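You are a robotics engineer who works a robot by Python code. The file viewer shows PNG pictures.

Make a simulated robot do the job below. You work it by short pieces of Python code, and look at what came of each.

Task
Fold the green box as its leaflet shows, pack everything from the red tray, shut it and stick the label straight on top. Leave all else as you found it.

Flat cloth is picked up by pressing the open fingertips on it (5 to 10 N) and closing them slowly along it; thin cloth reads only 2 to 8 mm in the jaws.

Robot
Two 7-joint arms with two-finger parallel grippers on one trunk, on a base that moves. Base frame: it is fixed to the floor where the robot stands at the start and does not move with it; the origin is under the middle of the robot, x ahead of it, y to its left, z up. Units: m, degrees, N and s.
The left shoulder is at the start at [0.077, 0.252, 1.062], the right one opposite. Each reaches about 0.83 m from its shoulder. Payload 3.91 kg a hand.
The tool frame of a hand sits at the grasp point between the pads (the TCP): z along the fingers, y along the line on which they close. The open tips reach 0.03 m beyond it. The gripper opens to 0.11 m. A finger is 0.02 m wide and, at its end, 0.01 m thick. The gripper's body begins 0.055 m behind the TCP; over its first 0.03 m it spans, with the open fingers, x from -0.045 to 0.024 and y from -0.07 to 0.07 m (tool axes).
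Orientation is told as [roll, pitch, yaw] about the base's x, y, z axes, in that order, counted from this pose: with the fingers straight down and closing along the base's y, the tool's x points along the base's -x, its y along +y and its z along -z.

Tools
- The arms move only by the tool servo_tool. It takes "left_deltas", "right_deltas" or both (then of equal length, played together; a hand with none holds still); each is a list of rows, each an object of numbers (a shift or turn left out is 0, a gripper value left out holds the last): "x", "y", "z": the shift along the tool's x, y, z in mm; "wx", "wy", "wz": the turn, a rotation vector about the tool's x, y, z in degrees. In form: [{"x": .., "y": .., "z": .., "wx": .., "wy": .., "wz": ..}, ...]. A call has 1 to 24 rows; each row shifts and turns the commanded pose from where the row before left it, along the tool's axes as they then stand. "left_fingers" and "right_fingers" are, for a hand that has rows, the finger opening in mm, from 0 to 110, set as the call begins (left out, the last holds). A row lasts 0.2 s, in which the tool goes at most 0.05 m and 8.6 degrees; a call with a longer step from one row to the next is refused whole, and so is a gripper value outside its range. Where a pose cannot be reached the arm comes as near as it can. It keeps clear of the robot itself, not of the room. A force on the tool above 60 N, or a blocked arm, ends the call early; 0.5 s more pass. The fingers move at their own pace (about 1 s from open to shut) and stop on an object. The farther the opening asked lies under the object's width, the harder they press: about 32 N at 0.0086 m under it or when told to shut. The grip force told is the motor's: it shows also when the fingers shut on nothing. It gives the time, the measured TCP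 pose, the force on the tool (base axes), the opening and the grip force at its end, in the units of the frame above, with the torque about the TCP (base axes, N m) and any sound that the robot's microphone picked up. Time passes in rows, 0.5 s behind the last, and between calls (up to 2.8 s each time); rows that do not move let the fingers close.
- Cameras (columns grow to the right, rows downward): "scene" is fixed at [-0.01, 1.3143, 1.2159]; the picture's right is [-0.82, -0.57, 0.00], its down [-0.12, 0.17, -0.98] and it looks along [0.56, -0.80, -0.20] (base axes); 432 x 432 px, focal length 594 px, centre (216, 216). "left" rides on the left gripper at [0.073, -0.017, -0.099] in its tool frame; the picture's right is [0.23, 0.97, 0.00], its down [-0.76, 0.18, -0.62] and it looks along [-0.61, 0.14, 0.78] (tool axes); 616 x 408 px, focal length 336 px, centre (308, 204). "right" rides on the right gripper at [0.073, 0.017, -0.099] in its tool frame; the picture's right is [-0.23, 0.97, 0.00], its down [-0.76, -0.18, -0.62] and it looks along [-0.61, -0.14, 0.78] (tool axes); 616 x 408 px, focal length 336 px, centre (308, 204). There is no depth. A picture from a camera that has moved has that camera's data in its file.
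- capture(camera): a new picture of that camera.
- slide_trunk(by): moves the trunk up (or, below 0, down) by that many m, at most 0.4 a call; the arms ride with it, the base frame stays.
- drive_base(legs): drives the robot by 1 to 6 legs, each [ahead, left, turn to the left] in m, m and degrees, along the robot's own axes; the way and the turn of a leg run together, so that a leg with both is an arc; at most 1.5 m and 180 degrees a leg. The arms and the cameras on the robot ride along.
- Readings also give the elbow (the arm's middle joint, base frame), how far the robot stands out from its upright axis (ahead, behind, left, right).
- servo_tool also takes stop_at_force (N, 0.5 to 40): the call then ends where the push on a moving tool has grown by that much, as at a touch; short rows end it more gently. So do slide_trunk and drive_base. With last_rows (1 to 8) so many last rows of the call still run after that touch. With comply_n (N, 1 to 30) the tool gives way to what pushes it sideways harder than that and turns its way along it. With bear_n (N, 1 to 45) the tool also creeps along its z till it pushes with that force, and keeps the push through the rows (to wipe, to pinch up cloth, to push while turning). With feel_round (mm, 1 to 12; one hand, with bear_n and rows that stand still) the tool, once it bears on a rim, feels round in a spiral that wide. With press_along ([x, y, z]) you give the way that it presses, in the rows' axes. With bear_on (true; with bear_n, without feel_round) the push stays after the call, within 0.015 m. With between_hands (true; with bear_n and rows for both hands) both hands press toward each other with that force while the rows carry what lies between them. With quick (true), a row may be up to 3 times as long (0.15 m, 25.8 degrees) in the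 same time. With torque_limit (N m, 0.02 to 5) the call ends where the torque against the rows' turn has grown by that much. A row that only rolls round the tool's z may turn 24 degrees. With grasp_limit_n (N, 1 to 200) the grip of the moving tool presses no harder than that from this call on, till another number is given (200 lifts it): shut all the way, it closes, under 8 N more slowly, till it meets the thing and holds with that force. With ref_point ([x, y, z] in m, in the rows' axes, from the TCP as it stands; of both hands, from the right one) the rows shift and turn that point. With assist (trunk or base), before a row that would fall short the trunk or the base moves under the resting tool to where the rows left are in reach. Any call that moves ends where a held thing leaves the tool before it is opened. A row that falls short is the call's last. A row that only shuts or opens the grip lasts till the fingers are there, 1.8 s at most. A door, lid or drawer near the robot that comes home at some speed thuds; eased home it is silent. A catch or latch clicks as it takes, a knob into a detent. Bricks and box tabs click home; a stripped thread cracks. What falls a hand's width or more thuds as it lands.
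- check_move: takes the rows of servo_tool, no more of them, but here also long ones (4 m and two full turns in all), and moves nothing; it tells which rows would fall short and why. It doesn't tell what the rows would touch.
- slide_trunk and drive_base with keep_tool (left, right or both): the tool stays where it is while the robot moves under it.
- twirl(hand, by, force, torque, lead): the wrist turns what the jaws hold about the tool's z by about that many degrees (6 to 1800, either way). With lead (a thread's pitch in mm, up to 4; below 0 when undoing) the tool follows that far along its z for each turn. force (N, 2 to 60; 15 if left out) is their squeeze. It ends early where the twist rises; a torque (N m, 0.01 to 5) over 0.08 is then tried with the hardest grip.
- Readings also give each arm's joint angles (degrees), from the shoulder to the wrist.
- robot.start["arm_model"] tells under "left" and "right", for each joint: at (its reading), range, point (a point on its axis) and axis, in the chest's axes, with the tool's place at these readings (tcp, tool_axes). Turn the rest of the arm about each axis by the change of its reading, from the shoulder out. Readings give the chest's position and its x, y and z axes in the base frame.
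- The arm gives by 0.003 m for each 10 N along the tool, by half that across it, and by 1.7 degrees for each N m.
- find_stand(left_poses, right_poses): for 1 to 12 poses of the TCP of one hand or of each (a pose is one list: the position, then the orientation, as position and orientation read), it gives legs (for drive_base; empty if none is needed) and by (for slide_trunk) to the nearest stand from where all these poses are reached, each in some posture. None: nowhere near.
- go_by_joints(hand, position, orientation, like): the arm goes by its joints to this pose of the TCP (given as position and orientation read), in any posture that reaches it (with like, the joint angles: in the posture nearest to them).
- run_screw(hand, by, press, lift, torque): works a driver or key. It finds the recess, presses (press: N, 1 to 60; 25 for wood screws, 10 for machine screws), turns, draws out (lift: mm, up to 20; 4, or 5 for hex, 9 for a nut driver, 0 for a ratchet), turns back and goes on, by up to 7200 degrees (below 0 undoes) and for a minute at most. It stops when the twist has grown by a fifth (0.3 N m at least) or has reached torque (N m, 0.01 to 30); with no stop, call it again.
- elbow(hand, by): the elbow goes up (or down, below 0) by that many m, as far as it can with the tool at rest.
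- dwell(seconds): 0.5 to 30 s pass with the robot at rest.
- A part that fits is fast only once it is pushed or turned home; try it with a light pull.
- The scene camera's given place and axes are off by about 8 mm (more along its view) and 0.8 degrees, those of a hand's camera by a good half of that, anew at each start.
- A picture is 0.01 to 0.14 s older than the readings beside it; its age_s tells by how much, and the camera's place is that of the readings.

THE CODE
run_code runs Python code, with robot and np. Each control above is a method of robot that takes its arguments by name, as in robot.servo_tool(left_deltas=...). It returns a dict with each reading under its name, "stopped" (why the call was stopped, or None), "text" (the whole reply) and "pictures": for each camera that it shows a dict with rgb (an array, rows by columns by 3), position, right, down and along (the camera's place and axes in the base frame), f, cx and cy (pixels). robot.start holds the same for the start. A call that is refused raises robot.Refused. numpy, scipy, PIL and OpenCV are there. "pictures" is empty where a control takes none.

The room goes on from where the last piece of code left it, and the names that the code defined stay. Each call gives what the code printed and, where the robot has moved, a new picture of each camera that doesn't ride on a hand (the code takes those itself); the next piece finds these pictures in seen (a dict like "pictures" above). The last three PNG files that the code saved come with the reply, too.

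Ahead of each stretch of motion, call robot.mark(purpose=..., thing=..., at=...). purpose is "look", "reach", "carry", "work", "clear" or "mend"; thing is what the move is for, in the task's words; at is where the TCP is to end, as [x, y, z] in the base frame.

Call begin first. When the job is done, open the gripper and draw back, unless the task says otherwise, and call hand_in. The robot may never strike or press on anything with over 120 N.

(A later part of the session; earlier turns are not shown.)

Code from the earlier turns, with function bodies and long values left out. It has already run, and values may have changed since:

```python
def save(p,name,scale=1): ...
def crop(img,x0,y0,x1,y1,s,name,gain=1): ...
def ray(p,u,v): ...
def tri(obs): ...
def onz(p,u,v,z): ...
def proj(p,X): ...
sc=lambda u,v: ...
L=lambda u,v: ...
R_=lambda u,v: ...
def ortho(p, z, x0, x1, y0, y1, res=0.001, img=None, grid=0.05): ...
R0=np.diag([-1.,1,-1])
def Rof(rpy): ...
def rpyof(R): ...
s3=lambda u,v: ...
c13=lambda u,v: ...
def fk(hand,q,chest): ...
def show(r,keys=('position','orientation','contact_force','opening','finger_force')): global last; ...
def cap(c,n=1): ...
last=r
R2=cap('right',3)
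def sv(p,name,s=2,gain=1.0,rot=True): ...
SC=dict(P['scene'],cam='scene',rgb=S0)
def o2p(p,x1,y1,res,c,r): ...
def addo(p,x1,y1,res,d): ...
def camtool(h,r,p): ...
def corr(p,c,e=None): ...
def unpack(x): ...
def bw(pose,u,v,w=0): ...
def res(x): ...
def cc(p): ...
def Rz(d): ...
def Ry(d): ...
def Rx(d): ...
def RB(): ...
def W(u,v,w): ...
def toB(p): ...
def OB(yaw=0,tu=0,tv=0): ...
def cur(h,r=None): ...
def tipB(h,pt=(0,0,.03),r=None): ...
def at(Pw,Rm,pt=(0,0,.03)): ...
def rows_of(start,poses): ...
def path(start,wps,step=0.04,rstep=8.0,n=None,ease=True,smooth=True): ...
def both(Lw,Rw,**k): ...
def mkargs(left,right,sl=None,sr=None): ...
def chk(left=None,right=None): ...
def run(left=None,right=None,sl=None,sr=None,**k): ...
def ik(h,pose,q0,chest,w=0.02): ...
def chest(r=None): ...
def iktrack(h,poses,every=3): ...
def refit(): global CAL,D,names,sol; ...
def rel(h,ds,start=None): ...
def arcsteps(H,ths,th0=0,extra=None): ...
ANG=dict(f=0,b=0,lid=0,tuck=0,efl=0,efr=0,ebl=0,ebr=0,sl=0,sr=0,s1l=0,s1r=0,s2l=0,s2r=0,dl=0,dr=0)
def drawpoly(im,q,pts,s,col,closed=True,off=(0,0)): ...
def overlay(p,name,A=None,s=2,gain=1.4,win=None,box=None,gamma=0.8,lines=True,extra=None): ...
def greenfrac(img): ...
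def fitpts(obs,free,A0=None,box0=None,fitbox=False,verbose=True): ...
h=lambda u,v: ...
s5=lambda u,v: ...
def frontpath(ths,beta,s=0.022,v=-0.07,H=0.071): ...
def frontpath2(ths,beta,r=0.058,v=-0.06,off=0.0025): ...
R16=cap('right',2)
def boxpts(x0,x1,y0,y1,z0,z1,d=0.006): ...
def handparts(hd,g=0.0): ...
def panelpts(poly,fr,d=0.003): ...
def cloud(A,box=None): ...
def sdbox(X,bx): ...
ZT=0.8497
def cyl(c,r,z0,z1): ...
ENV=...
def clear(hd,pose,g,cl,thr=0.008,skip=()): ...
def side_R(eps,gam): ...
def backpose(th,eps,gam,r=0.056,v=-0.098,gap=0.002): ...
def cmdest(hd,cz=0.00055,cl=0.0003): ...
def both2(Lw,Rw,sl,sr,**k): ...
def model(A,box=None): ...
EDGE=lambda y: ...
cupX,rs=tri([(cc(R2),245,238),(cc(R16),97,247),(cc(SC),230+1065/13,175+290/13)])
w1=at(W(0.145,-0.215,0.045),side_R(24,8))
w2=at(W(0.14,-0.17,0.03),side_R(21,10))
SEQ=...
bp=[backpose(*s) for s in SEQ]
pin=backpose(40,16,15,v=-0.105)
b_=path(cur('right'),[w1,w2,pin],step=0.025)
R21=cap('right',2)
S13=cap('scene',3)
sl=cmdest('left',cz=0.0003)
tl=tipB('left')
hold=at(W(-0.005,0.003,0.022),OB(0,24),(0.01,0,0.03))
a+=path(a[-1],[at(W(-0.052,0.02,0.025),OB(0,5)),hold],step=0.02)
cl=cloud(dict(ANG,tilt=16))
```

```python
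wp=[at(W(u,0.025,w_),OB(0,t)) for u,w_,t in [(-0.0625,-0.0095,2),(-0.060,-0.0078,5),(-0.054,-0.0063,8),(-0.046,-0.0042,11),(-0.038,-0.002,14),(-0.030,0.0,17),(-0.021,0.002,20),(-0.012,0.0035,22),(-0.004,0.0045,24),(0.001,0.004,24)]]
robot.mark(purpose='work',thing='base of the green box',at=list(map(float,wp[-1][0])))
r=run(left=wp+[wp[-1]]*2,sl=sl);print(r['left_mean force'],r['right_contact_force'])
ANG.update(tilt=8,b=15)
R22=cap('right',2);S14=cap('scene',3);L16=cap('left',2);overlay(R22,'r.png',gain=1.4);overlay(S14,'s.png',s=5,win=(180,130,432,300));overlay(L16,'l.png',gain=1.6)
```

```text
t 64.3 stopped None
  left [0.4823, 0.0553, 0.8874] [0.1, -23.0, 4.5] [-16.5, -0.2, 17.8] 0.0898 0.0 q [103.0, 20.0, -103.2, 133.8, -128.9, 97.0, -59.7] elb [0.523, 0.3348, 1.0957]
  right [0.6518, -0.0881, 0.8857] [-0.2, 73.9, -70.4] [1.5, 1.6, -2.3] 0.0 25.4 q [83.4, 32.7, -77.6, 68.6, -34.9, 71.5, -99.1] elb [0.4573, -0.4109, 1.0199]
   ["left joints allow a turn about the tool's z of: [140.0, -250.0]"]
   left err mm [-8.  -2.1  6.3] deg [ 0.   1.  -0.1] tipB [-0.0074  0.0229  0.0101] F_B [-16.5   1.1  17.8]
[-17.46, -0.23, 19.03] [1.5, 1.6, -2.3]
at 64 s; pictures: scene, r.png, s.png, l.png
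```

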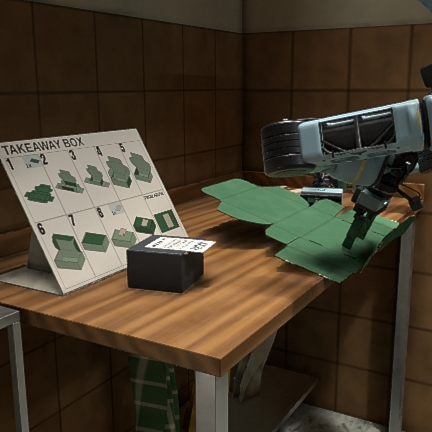

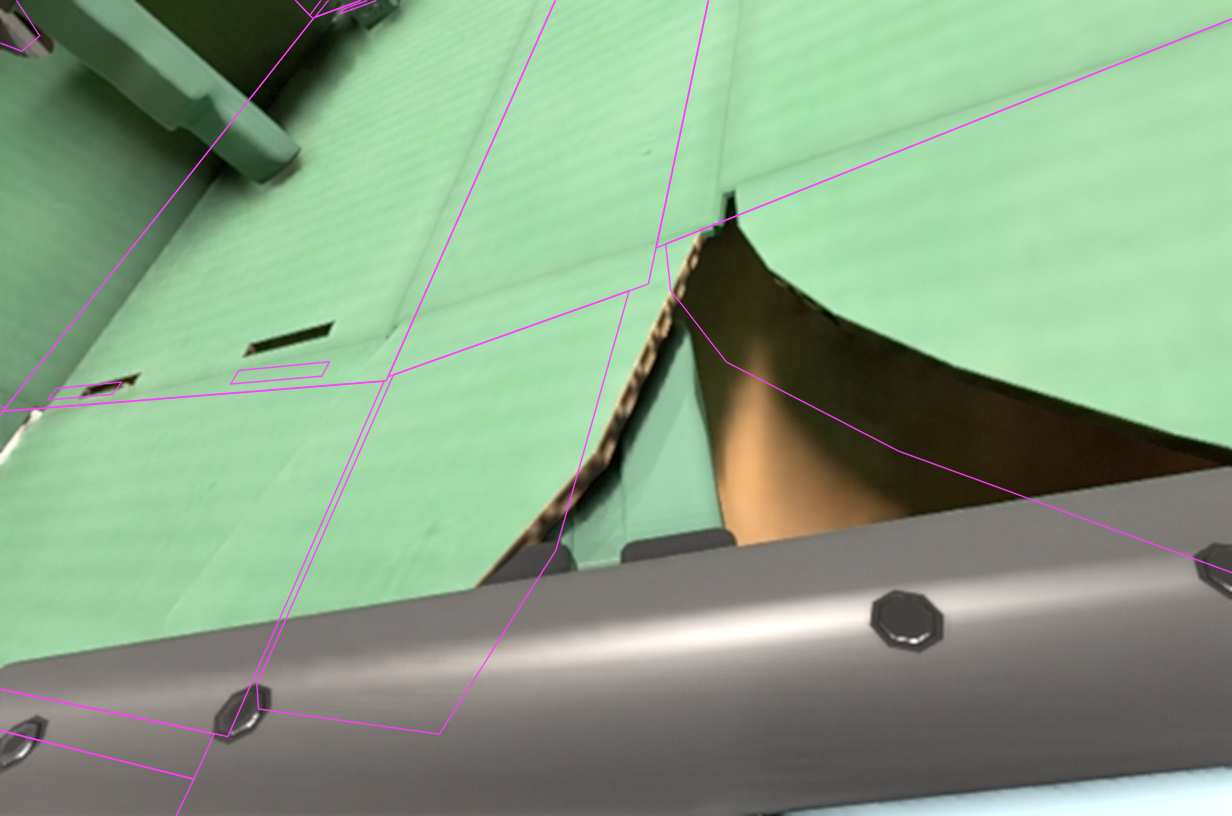

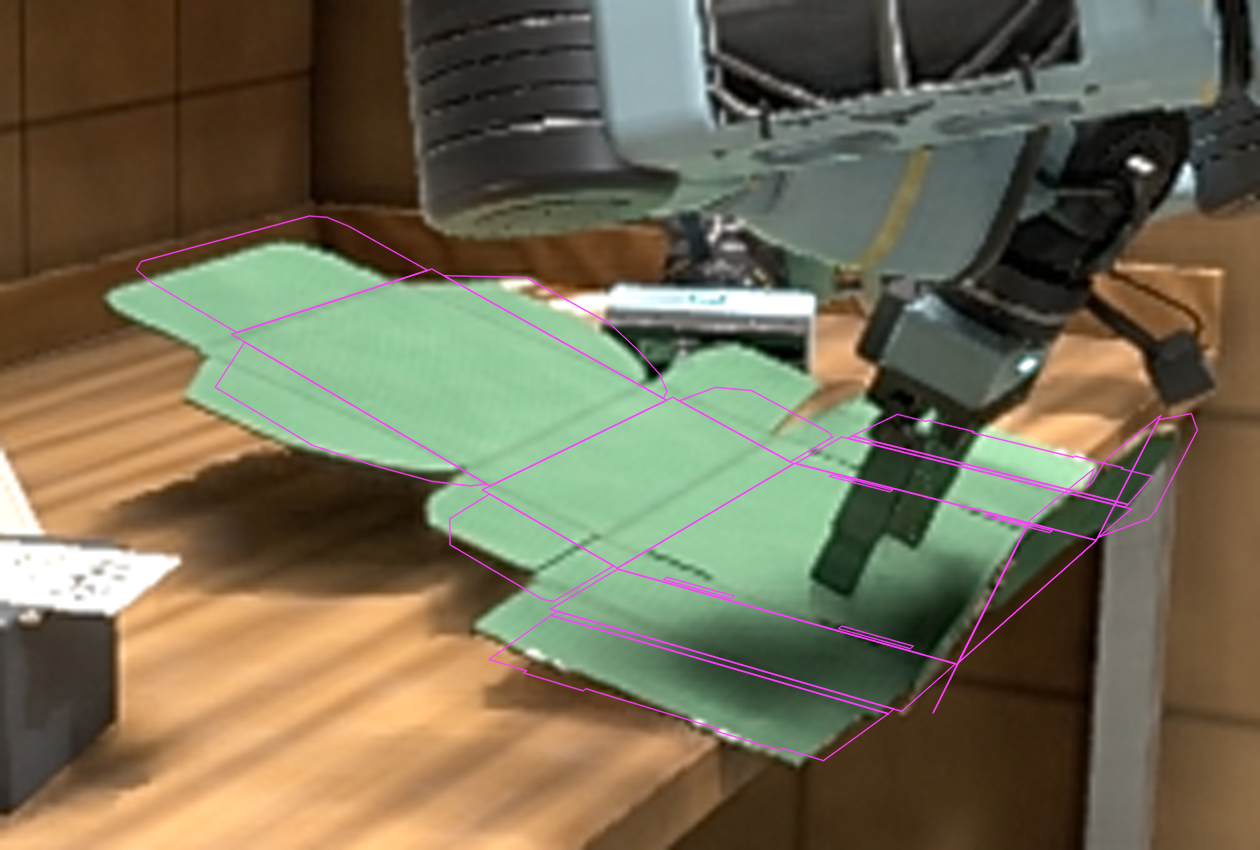

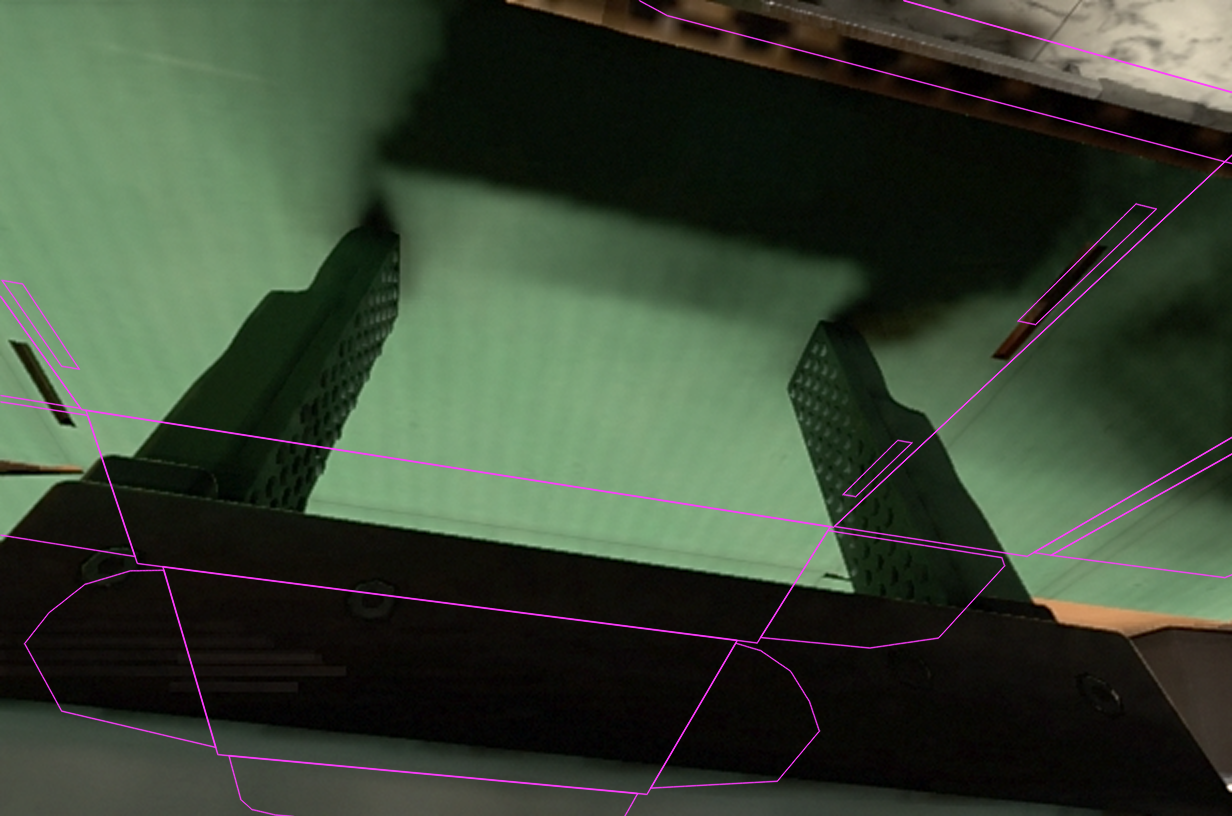

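```python
s5b=lambda u,v:np.array([180+u/5,130+v/5])
A,b=fitpts([(R22,'base',1,h(390,335)),(R22,'slot1-1',0,h(333,323)),(R22,'b',2,h(722,228)),(R22,'ebr',4,h(597,455)),(L16,'base',0,h(826,576)),(L16,'base',1,h(82,470)),(L16,'slot-11',1,h(993,356)),(S14,'s2l',1,s5b(476,627)),(S14,'s2l',10,s5b(803,764)),(S14,'ebl',3,s5b(427,522)),(S14,'dl',5,s5b(186,398)),(S14,'base',0,s5b(598,535))],['tilt','b','lid','ebr'],dict(ANG,tilt=14,b=2,ebr=15),fitbox=True)
BOX=b;ANG.update(A);overlay(R22,'r.png',gain=1.2)
print('edge',toB([EDGE(BOX[1]),BOX[1],ZT]),'left near edge',tipB('left',(.01,0,.03)),'right',tipB('right',(.01,.009,.03)),tipB('right',(.01,-.009,.03)))
```

```text
{'tilt': np.float64(14.8), 'b': np.float64(2.7), 'lid': np.float64(-1.4), 'ebr': np.float64(13.7)} box [0.5149 0.0356 0.0966 0.8497] 5.534290148559557 res [ 3.3 -1.6  3.8  0.   0.   0.5 -0.8  0.5  3.   0.3 -0.6  0.7 -0.1 -0.2  0.2 -0.5  0.  -0.4  1.  -0.3 -0.2 -0.1  0.7 -0.1]
edge [-0.0393  0.0038  0.    ] left near edge [-0.028   0.0228  0.0062] right [ 0.1253 -0.1035  0.0373] [ 0.1079 -0.1079  0.0373]
at 64 s; pictures: r.png
```

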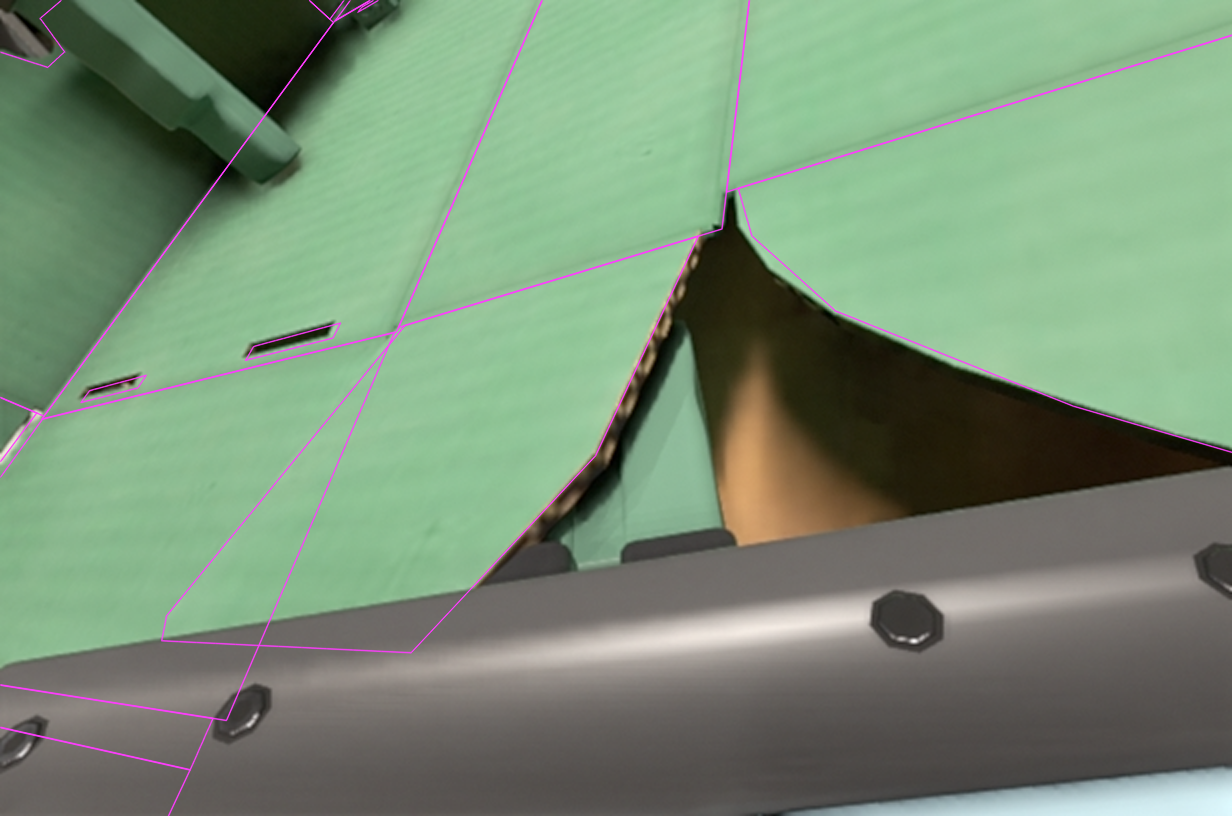

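```python
p,Rm=cur('left');sl=(p+RB()@[0.008,0.002,-0.0063],OB(0,24))
ne=(0.01,0,0.03)
wp=[at(W(u,v,w_),OB(0,24),ne) for u,v,w_ in [(-0.027,0.023,0.009),(-0.024,0.021,0.017),(-0.012,0.014,0.021),(-0.003,0.008,0.019),(-0.002,0.007,0.011),(-0.002,0.007,0.005),(-0.002,0.007,0.0),(-0.002,0.007,-0.004)]]
robot.mark(purpose='work',thing='base of the green box',at=list(map(float,wp[-1][0])))
r=run(left=wp,sl=sl)
def down(hd): return [float(x) for x in cur(hd)[1].T@[0,0,-1.]]
r=robot.servo_tool(left_deltas=[{'x':0.0}]*4,bear_n=36,bear_on=True,press_along=down('left'));show(r);print(tipB('left',ne))
ANG.update(tilt=0,b=48)
R23=cap('right',2);S15=cap('scene',3);L17=cap('left',2);overlay(R23,'r.png',gain=1.4);overlay(S15,'s.png',s=5,win=(180,130,432,300));overlay(L17,'l.png',gain=1.6)
```

```text
t 66.3 stopped None
  left [0.5099, 0.0416, 0.8912] [0.1, -24.7, 4.6] [-1.7, 6.1, 37.6] 0.0899 0.1 q [103.9, 18.3, -102.2, 128.9, -129.1, 95.8, -62.7] elb [0.5202, 0.3263, 1.1026]
  right [0.6528, -0.089, 0.8821] [-0.3, 73.8, -70.9] [3.7, -1.0, -9.5] 0.0 24.8 q [83.1, 32.7, -77.7, 68.3, -35.0, 71.3, -99.4] elb [0.4556, -0.4091, 1.0181]
   ["left joints allow a turn about the tool's z of: [140.0, -260.0]"]
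   left err mm [ 0.7 -0.5 14. ] deg [ 0.2 -0.7 -0.9] tipB [0.0082 0.0063 0.0142] F_B [-1.1  6.2 37.6]
t 67.2 stopped None
  left [0.5099, 0.0415, 0.8912] [0.1, -24.6, 4.5] [-3.4, 5.9, 35.3] 0.0899 0.0 q [103.9, 18.4, -102.2, 128.9, -129.0, 95.8, -62.7] elb [0.5202, 0.3263, 1.1026]
  right [0.6527, -0.0891, 0.8822] [-0.3, 73.7, -70.7] [3.3, -0.9, -9.7] 0.0 25.1 q [83.2, 32.7, -77.7, 68.4, -35.0, 71.3, -99.3] elb [0.4606, -0.4069, 1.0176]
   ["left joints allow a turn about the tool's z of: [140.0, -260.0]"]
[-0.001   0.0064  0.0101]
at 67 s; pictures: scene, r.png, s.png, l.png
```

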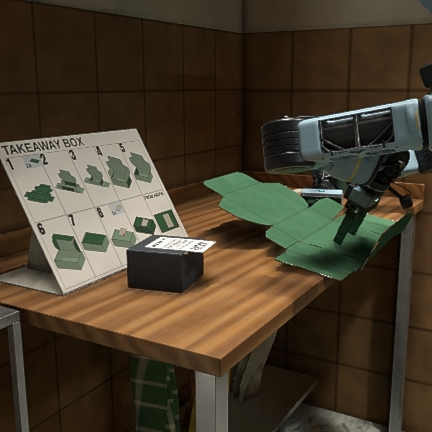

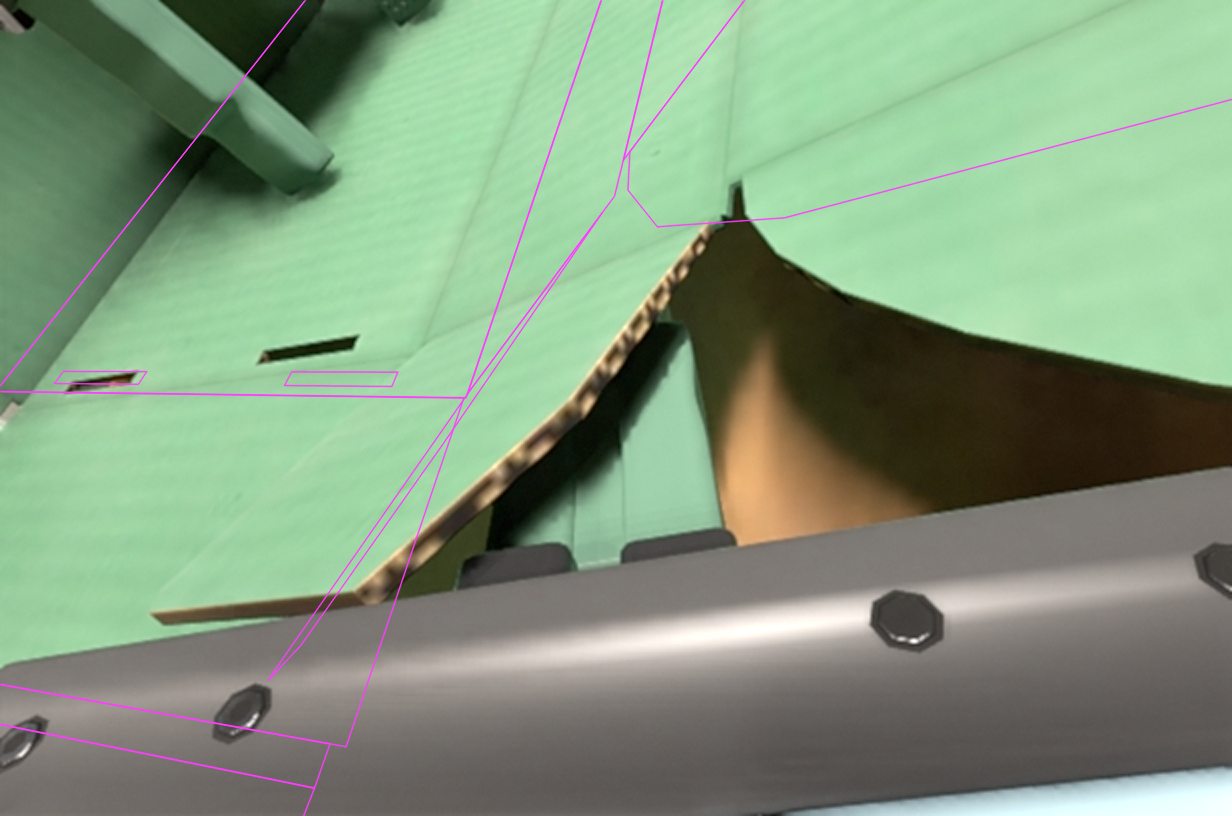

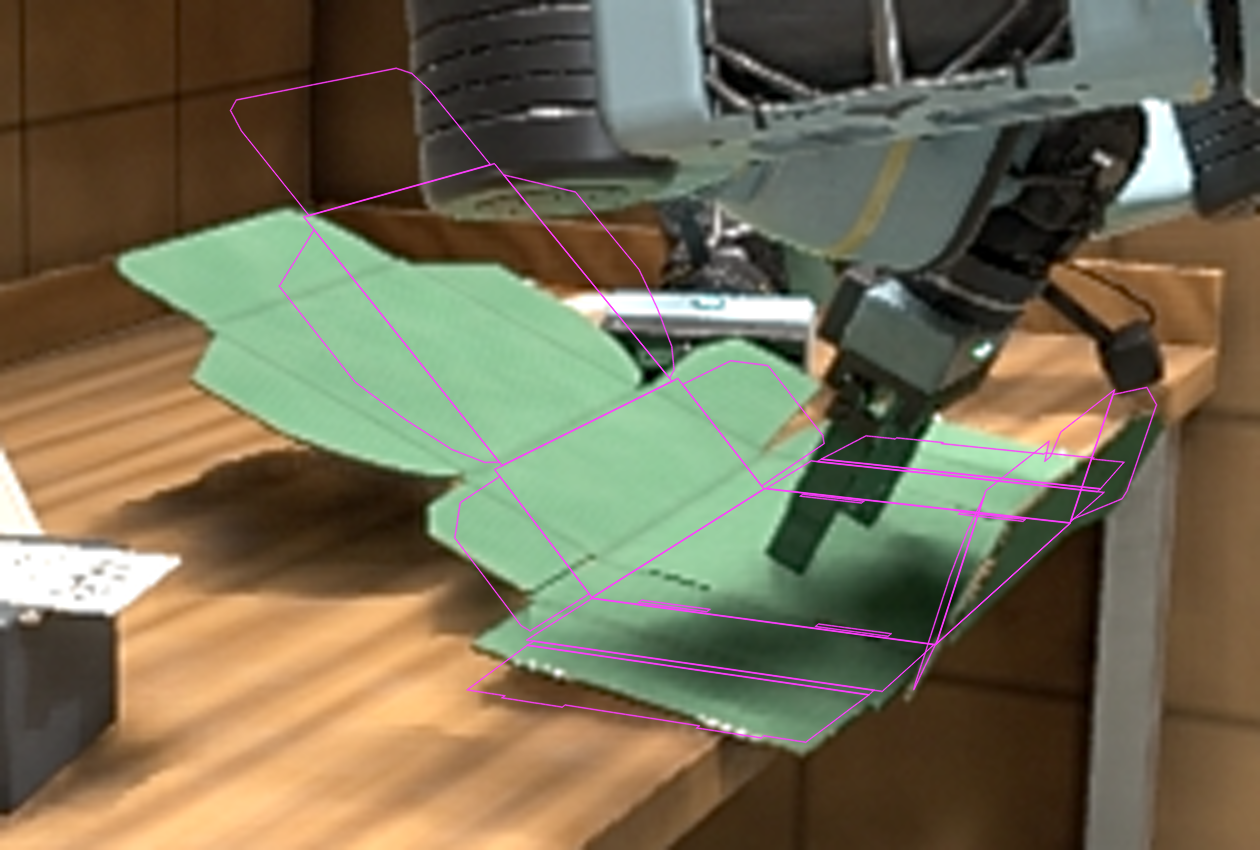

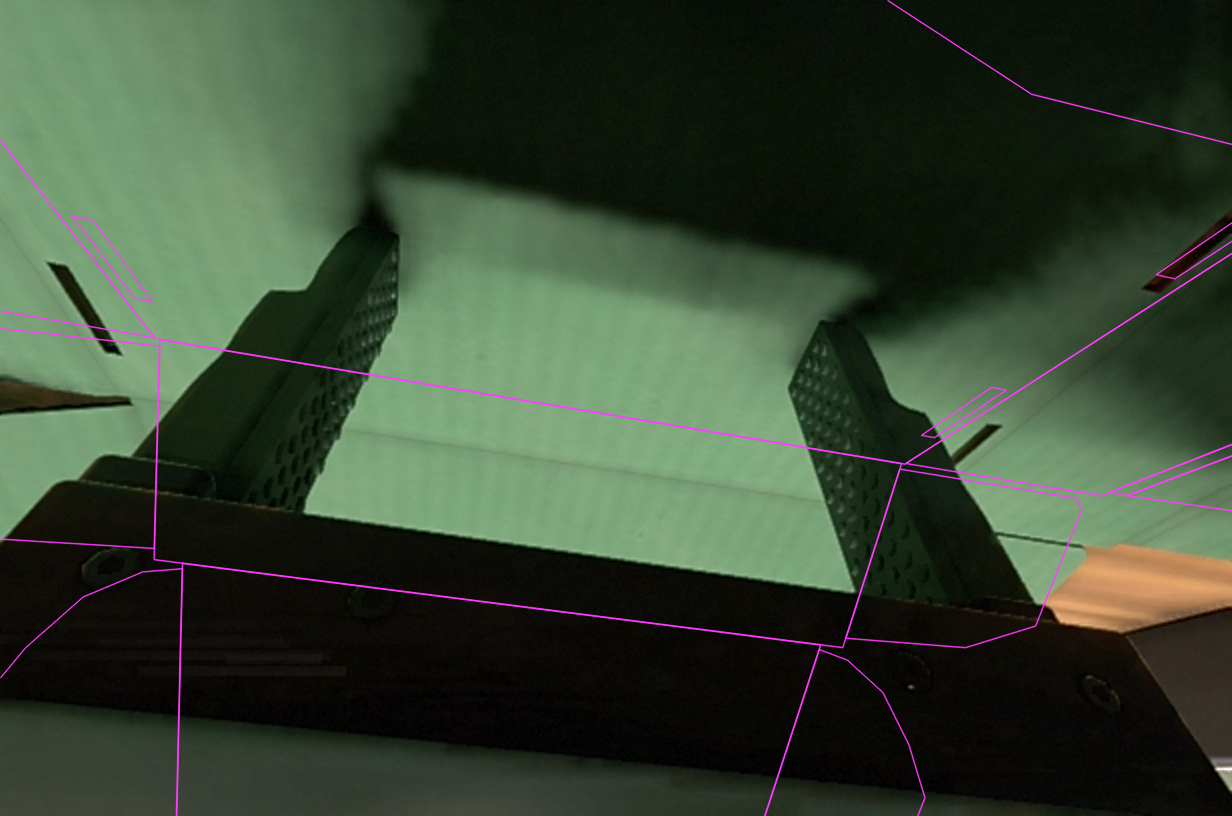

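```python
A,b=fitpts([(R23,'slot1-1',0,h(358,337)),(R23,'slot1-1',3,h(262,352)),(R23,'b',2,h(730,215)),(R23,'ebr',4,h(572,400)),(R23,'ebr',3,h(358,592)),(L17,'base',1,h(132,403)),(L17,'slot-11',1,h(1143,288)),(S15,'s2l',1,s5b(472,645)),(S15,'s2l',10,s5b(804,752)),(S15,'ebl',3,s5b(428,531)),(S15,'dl',5,s5b(191,379)),(S15,'base',0,s5b(595,555))],['tilt','b','lid','ebr'],dict(ANG,tilt=10,b=12,ebr=20),fitbox=True)
BOX=b;ANG.update(A)
print('edge',toB([EDGE(BOX[1]),BOX[1],ZT]),'left near edge',tipB('left',(.01,0,.03)),'right',tipB('right',(.01,.009,.03)),tipB('right',(.01,-.009,.03)))
for s in [(40,16,15),(50,14,17),(60,11,18)]:
    ps=backpose(*s,r=0.062,v=-0.104);print(s,toB(ps[0]+ps[1]@[.01,-.009,.03]),clear('right',ps,0,{},thr=0.015))
```

```text
{'tilt': np.float64(9.9), 'b': np.float64(13.7), 'lid': np.float64(-1.8), 'ebr': np.float64(22.0)} box [0.5167 0.0345 0.1006 0.8497] 5.7652470604899175 res [ 2.4 -2.5  1.6 -1.7  3.  -0.5  0.7  2.5 -2.3  0.  -4.7 -1.7  4.  -0.7 -0.1 -0.2  0.1  0.3  0.4 -0.4  0.   0.  -0.1 -0.2]
edge [-0.041   0.0041  0.    ] left near edge [-0.0027  0.0076  0.0101] right [ 0.1241 -0.1038  0.0337] [ 0.1066 -0.1081  0.0337]
(40, 16, 15) [ 0.1267 -0.104   0.0398] ['knob/table 13', 'wrist/cup 4', 'wrist/tray 12']
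(50, 14, 17) [ 0.1194 -0.104   0.0477] ['wrist/cup 5', 'wrist/tray 12']
(60, 11, 18) [ 0.1108 -0.104   0.0543] ['wrist/cup 2', 'wrist/tray 8']
at 67 s; pictures: none, as the robot has not moved
```

```python
SEQ=[(38,19,11),(46,19,11),(56,17,11),(67,15,12),(78,14,12),(88,14,13),(96,14,14)]
bp=[backpose(*s,r=0.061,v=-0.104) for s in SEQ]
for s,ps in zip(SEQ,bp): print(s,np.round(toB(ps[0]+ps[1]@[.01,-.009,.03]),3),clear('right',ps,0,cloud(dict(ANG,tilt=0,b=s[0],ebr=9)),thr=0.012,skip=('b','lid')))
sr=cmdest('right',cz=0.0003,cl=0.0002)
robot.mark(purpose='work',thing='back wall of the green box',at=list(map(float,bp[-1][0])))
r=run(right=bp[:1]+bp+[bp[-1]]*3,sr=sr);print(r['right_mean force'],r['left_mean force'],tipB('left',ne))
ANG.update(tilt=0,b=96,ebr=9)
R24=cap('right',2);S16=cap('scene',3);L18=cap('left',2);overlay(R24,'r.png',gain=1.4);overlay(S16,'s.png',s=4,win=(160,80,432,300));overlay(L18,'l.png',gain=1.6)
```

```text
(38, 19, 11) [ 0.127 -0.104  0.037] ['f+/ebr 7', 'f+/dr 5', 'f-/ebr -1', 'f-/dr 5', 'F+/ebr 11', 'F+/dr 4', 'F-/ebr -2', 'F-/dr 4', 'body/ebr 7', 'body/dr 1']
(46, 19, 11) [ 0.122 -0.104  0.044] ['f+/ebr 8', 'f+/dr 7', 'f-/ebr 0', 'f-/dr 6', 'F+/dr 6', 'F-/ebr -1', 'F-/dr 6', 'body/ebr 8', 'body/dr 7']
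(56, 17, 11) [ 0.114 -0.104  0.051] ['f+/ebr 10', 'f+/dr 10', 'f-/ebr 1', 'f-/dr 9', 'F+/dr 10', 'F-/ebr 0', 'F-/dr 9', 'body/ebr 8']
(67, 15, 12) [ 0.104 -0.104  0.057] ['f+/ebr 12', 'f-/ebr 2', 'f-/dr 10', 'F-/ebr 2', 'F-/dr 12', 'body/ebr 9', 'cam/dr 10']
(78, 14, 12) [ 0.093 -0.104  0.062] ['f-/ebr 3', 'f-/dr 10', 'F-/ebr 3', 'body/ebr 9']
(88, 14, 13) [ 0.082 -0.103  0.068] ['f-/ebr 4', 'f-/dr 6', 'F-/ebr 5', 'F-/dr 9', 'body/ebr 10']
(96, 14, 14) [ 0.073 -0.101  0.074] ['f-/ebr 4', 'f-/dr 3', 'F-/ebr 7', 'F-/dr 5', 'body/ebr 12']
t 69.5 stopped None
  left [0.5105, 0.0415, 0.8846] [0.0, -24.9, 4.6] [0.9, 5.5, 35.4] 0.0899 0.1 q [103.2, 18.3, -103.1, 128.4, -130.3, 95.2, -62.6] elb [0.5203, 0.3264, 1.0986]
  right [0.6206, -0.0826, 0.9212] [0.6, 76.2, -69.7] [2.8, 0.2, -1.7] 0.0 24.9 q [83.4, 38.7, -77.3, 82.0, -33.1, 65.9, -95.0] elb [0.444, -0.4394, 1.031]
   ["right joints allow a turn about the tool's z of: [310.0, -90.0]"]
   right err mm [ 2.   2.6 -0.2] deg [ 0.2 -0.1 -0. ] tipB [ 0.0846 -0.0987  0.0643] F_B [ 2.8 -0.1 -1.7]
[3.4, -0.19, -2.75] [0.87, 4.85, 34.68] [-0.0019  0.0075  0.0035]
at 70 s; pictures: scene, r.png, s.png, l.png
```

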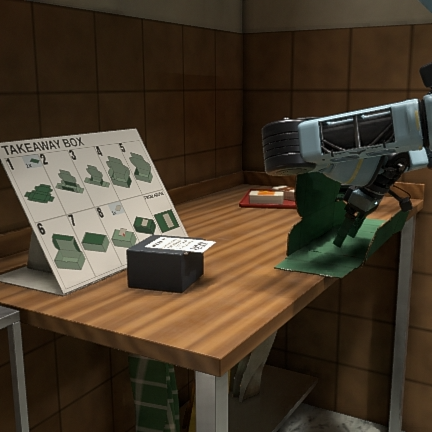

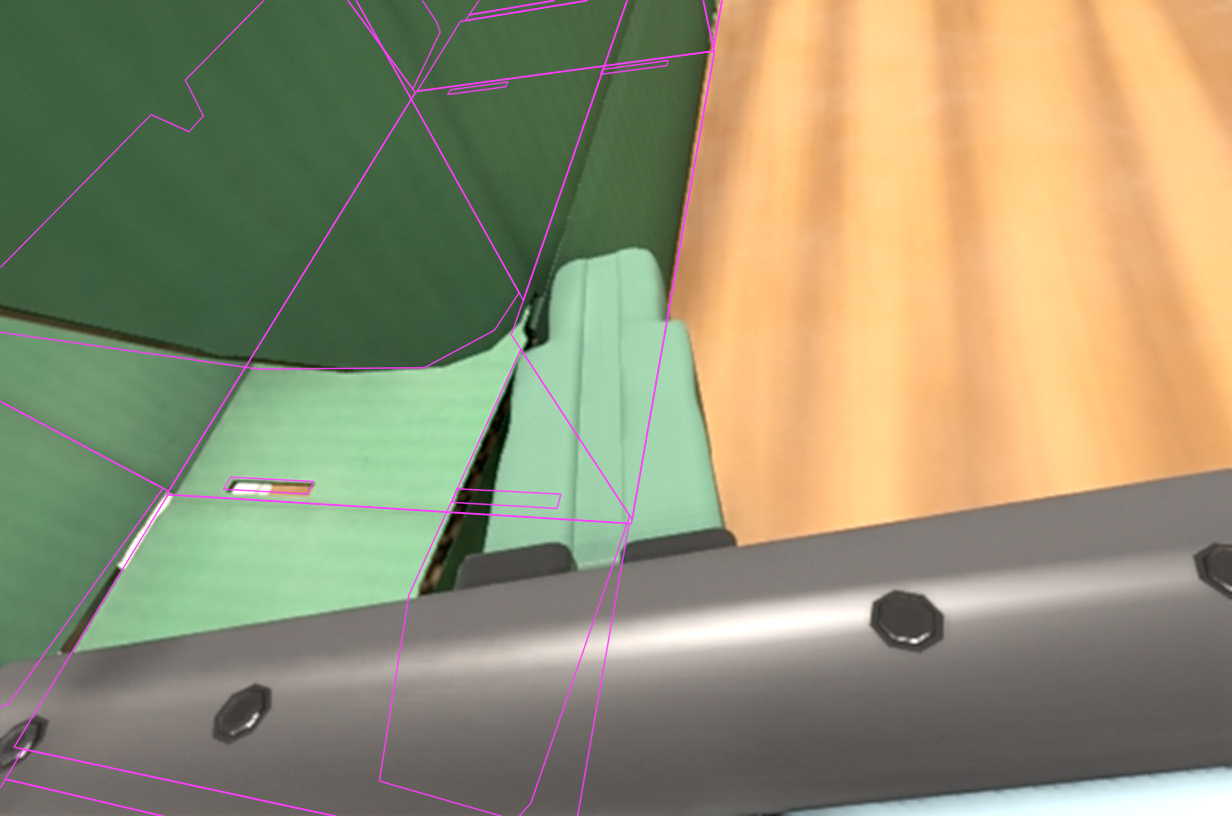

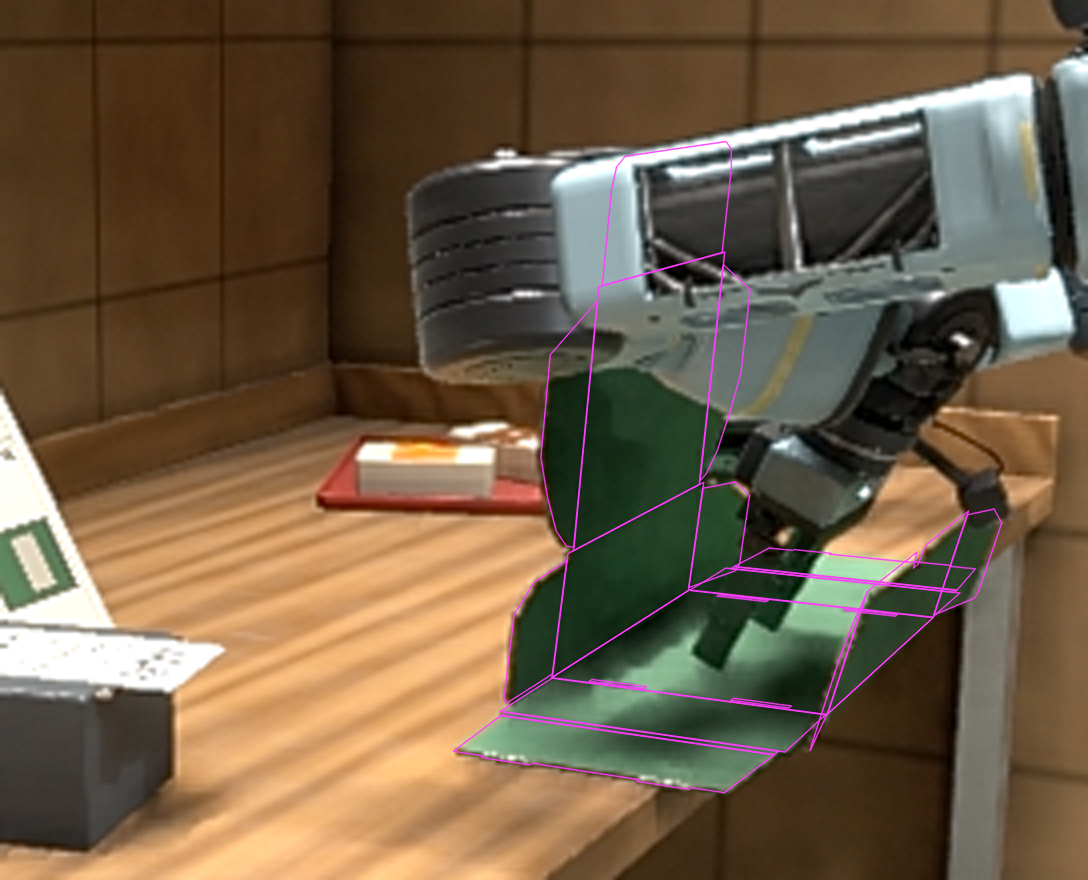

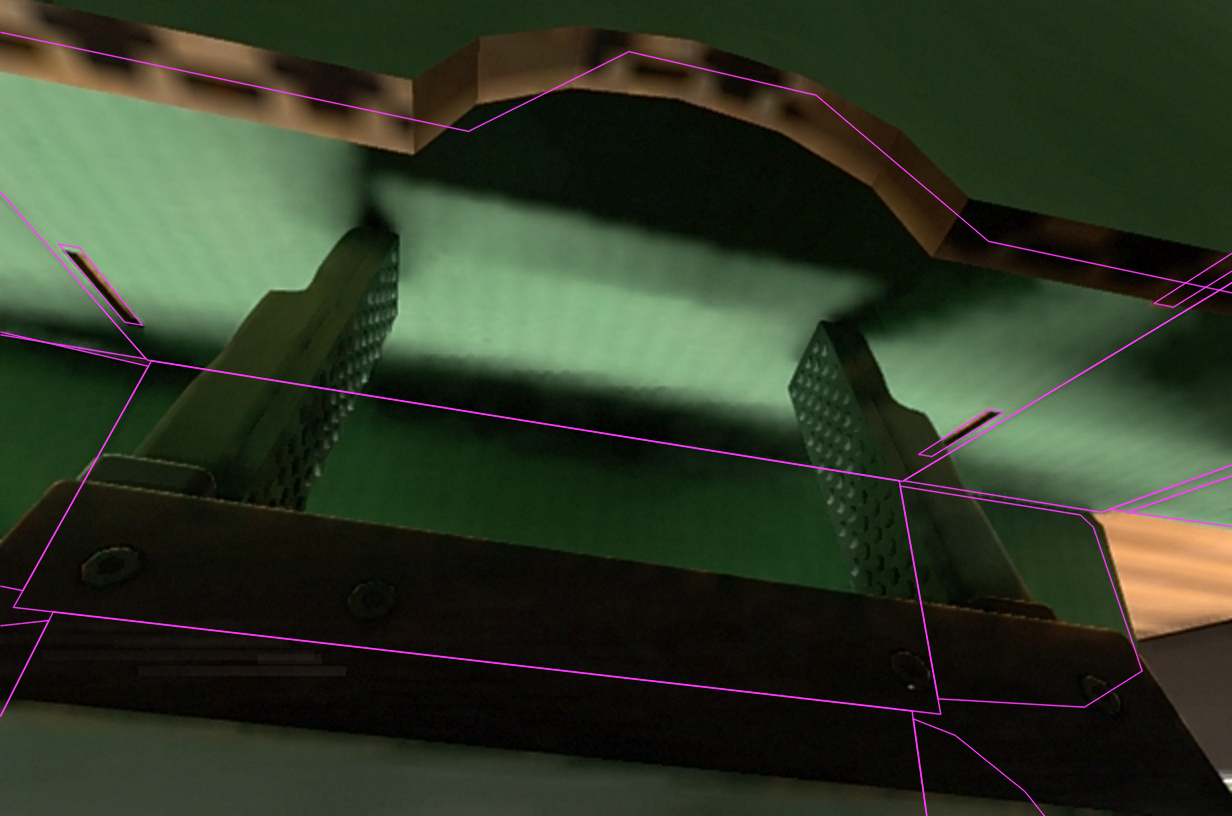

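```python
A,b=fitpts([(R24,'slot-1-1',2,h(229,493)),(R24,'base',2,h(167,494)),(L18,'slot1-1',1,h(141,326)),(L18,'slot11',3,h(1001,411)),(L18,'ebl',3,h(1140,668)),(S16,'s2l',1,np.array([160+455/4,80+750/4])),(S16,'s2l',10,np.array([160+725/4,80+793/4])),(S16,'dl',4,np.array([160+543/4,80+457/4]))],['b'],dict(ANG,lid=0),fitbox=True)
BOX=b;ANG.update(A)
def holdpose(u,v,w,yaw,tilt):
    Rm=RB()@Rz(yaw)@Ry(-tilt)@R0
    return at(W(u,v,w),Rm,(0.01 if tilt>0 else 0,0,0.03))
hL=holdpose(0.014,0.238,0.002,-50,15)
q,e,er,el=ik('left',hL,np.array(last['left_joint angles']),chest());print(q,e,el)
for th in (90,110,130,146): print(th,clear('left',hL,0.07,cloud(dict(ANG,b=th)),thr=0.015,skip=('s2l','s1l','sl')))
print([toB(hL[0]+hL[1]@[0.01,y,0.03]) for y in (-.04,.04)])
def lidpose(th,eps,gam,r=0.135,v=-0.098): return backpose(th,eps,gam,r=r,v=v)
SEQ=[(44,8,14),(55,9,14),(68,12,13),(82,15,12),(96,18,11),(110,21,10),(123,24,10),(135,27,10),(146,30,10)]
q=np.array(last['right_joint angles'])
for s in SEQ:
    ps=lidpose(*s);q,e,er,el=ik('right',ps,q,chest())
    print(s,np.round(toB(ps[0]+ps[1]@[0,0,.03]),3),np.round(q),round(e,3),np.round(el,2),clear('right',ps,0,cloud(dict(ANG,b=s[0],ebr=9 if s[0]<120 else -20)),thr=0.012,skip=('lid',)))
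```

```text
{'b': np.float64(95.5)} box [0.5181 0.0344 0.1068 0.8497] 6.118789429508139 res [-0.4 -0.9  1.8  1.4 -6.1  0.3  0.3  1.1  0.5  1.7 -0.3  0.4  0.1 -0.1 -0.3  0.2]
[ 107.8387   73.8366 -105.5549  136.8153 -113.1374   63.0292 -156.2584] 1.4348670180015448e-05 [0.3231 0.5638 1.1451]
90 ['f+/table 2', 'f-/table 2']
110 ['f+/table 2', 'f-/table 2']
130 ['f+/table 2', 'f-/table 2']
146 ['f+/table 2', 'f-/table 2']
[array([-0.0166,  0.2123,  0.002 ]), array([0.0446, 0.2637, 0.002 ])]
(44, 8, 14) [ 0.186 -0.097  0.084] [  90.   18.  -74.   40.  -28.   87. -102.] 0.0 [ 0.5  -0.33  1.04] ['f+/dr 9', 'f-/dr 2', 'F+/dr 10', 'F-/dr 1', 'body/dr 3']
(55, 9, 14) [ 0.166 -0.097  0.101] [ 89.  25. -74.  55. -29.  81. -98.] 0.0 [ 0.49 -0.37  1.04] ['f+/dr 11', 'f-/dr 2', 'F-/dr 1', 'body/dr 5']
(68, 12, 13) [ 0.14  -0.098  0.116] [ 90.  32. -75.  70. -30.  73. -92.] 0.0 [ 0.47 -0.41  1.05] ['f+/dr 12', 'f-/dr 2', 'F-/dr 0', 'body/dr 4']
(82, 15, 12) [ 0.108 -0.098  0.128] [ 90.  39. -76.  83. -33.  66. -87.] 0.0 [ 0.46 -0.44  1.06] ['f-/dr 3', 'F-/dr 1', 'body/dr 3']
(96, 18, 11) [ 0.075 -0.096  0.138] [ 92.  44. -78.  95. -36.  59. -81.] 0.0 [ 0.44 -0.46  1.07] ['f-/dr 3', 'F-/dr 3', 'body/dr 0']
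(110, 21, 10) [ 0.042 -0.093  0.137] [ 93.  49. -80. 105. -39.  54. -76.] 0.0 [ 0.43 -0.48  1.08] ['f-/dr 4', 'F-/dr 5', 'body/dr 1']
(123, 24, 10) [ 0.014 -0.093  0.125] [ 93.  52. -82. 111. -44.  50. -73.] 0.0 [ 0.41 -0.5   1.09] ['f-/dr 5', 'F-/dr 8', 'body/dr 4']
(135, 27, 10) [-0.008 -0.092  0.107] [ 93.  54. -85. 116. -49.  47. -70.] 0.0 [ 0.41 -0.5   1.09] ['f-/dr 6', 'F-/dr 11', 'body/dr 8']
(146, 30, 10) [-0.025 -0.092  0.087] [ 94.  55. -88. 119. -54.  45. -67.] 0.0 [ 0.4  -0.51  1.09] ['f-/dr 7']
at 70 s; pictures: none, as the robot has not moved
```

```python
sr=cmdest('right',cz=0.0003,cl=0.0003);sl=cmdest('left',cz=0.0004,cl=0.0002)
bb=[backpose(th,e,g,r=r_,v=v) for th,e,g,r_,v in [(88,14,14,0.061,-.103),(76,14,13,0.063,-.103),(64,14,13,0.068,-.103),(53,13,14,0.078,-.102),(45,12,14,0.095,-.101),(41,10,15,0.115,-.099),(40,8,15,0.135,-.098)]]
tl=tipB('left',ne)
up=at(W(tl[0],tl[1],0.016),OB(0,24),ne)
hL1=holdpose(0.014,0.238,0.014,-50,15)
a=[sl]*5+path(sl,[up],n=3,ease=False)+path(up,[at(W(0.0,0.07,0.04),OB(-12,20)),at(W(0.012,0.2,0.04),OB(-40,15)),hL1],step=0.035)
print(len(a));r=robot.check_move(**mkargs(a,bb,sl,sr));print(r['text'])
cl=cloud(dict(ANG,b=48))
for i,pa in enumerate(a): print(i,clear('left',pa,0.08,cl,thr=0.008,skip=('base',)))
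for pb in bb[-3:]: print(clear('right',pb,0,{},thr=0.015))
```

```text
17
every row is in reach
0 ['f+/table -10', 'f-/table -10', 'cam/f 3']
1 ['f+/table -10', 'f-/table -10', 'cam/f 3']
2 ['f+/table -10', 'f-/table -10', 'cam/f 3']
3 ['f+/table -10', 'f-/table -10', 'cam/f 3']
4 ['f+/table -10', 'f-/table -10', 'cam/f 3']
5 ['f+/table -2', 'f-/table -2']
6 ['f+/table 7', 'f-/table 7']
7 []
8 []
9 []
10 []
11 []
12 []
13 []
14 []
15 []
16 []
['wrist/cup 12']
['wrist/cup 13']
['wrist/sand 10']
at 70 s; pictures: scene
```

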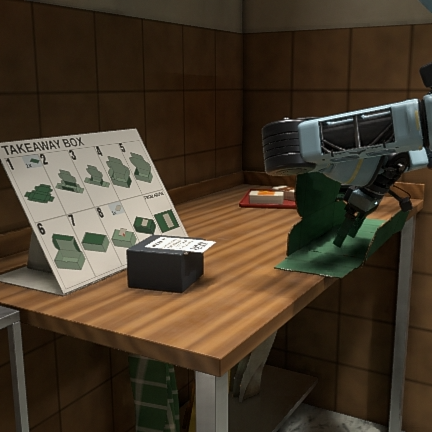

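```python
bb=[backpose(th,e,g,r=r_,v=v) for th,e,g,r_,v in [(88,14,14,0.061,-.103),(76,14,13,0.063,-.103),(64,15,13,0.068,-.103),(54,15,13,0.078,-.102),(47,14,13,0.095,-.101),(44,12,13,0.115,-.099),(43,11,13,0.133,-.098)]]
for pb in bb[-3:]: print(clear('right',pb,0,{},thr=0.025))
robot.mark(purpose='reach',thing='side flap of the green box',at=list(map(float,hL1[0])))
r=run(a,bb,sl=sl,sr=sr,left_fingers=70)
ANG.update(b=46)
R25=cap('right',2);S17=cap('scene',3);L19=cap('left',2);overlay(R25,'r.png',gain=1.4);overlay(S17,'s.png',s=4,win=(160,80,432,300));overlay(L19,'l.png',gain=1.6)
```

```text
['wrist/cup 22']
['wrist/cup 23']
[]
t 73.4 stopped None
  left [0.5076, 0.2713, 0.8946] [-0.8, -14.3, -43.7] [0.2, 0.2, 0.2] 0.0699 0.0 q [112.1, 74.3, -107.7, 137.3, -109.8, 63.8, -157.2] elb [0.3261, 0.5611, 1.1521]
  right [0.723, -0.0737, 0.9345] [0.7, 78.9, -69.8] [0.8, 0.6, -0.1] 0.0 25.2 q [89.7, 19.9, -74.0, 44.3, -31.4, 84.4, -100.4] elb [0.4943, -0.3387, 1.0413]
   ["left joints allow a turn about the tool's z of: [10.0, -330.0]", "right joints allow a turn about the tool's z of: [290.0, -80.0]"]
   left err mm [-0.4  0.1 -0.7] deg [-0.1  1.  -0. ] tipB [0.0193 0.2307 0.0158] F_B [0.2 0.2 0.2]
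   right err mm [-0.2 -2.8 -1.8] deg [-0.  -0.2  0.4] tipB [ 0.1854 -0.1007  0.079 ] F_B [ 0.9  0.5 -0.1]
at 73 s; pictures: scene, r.png, s.png, l.png
```

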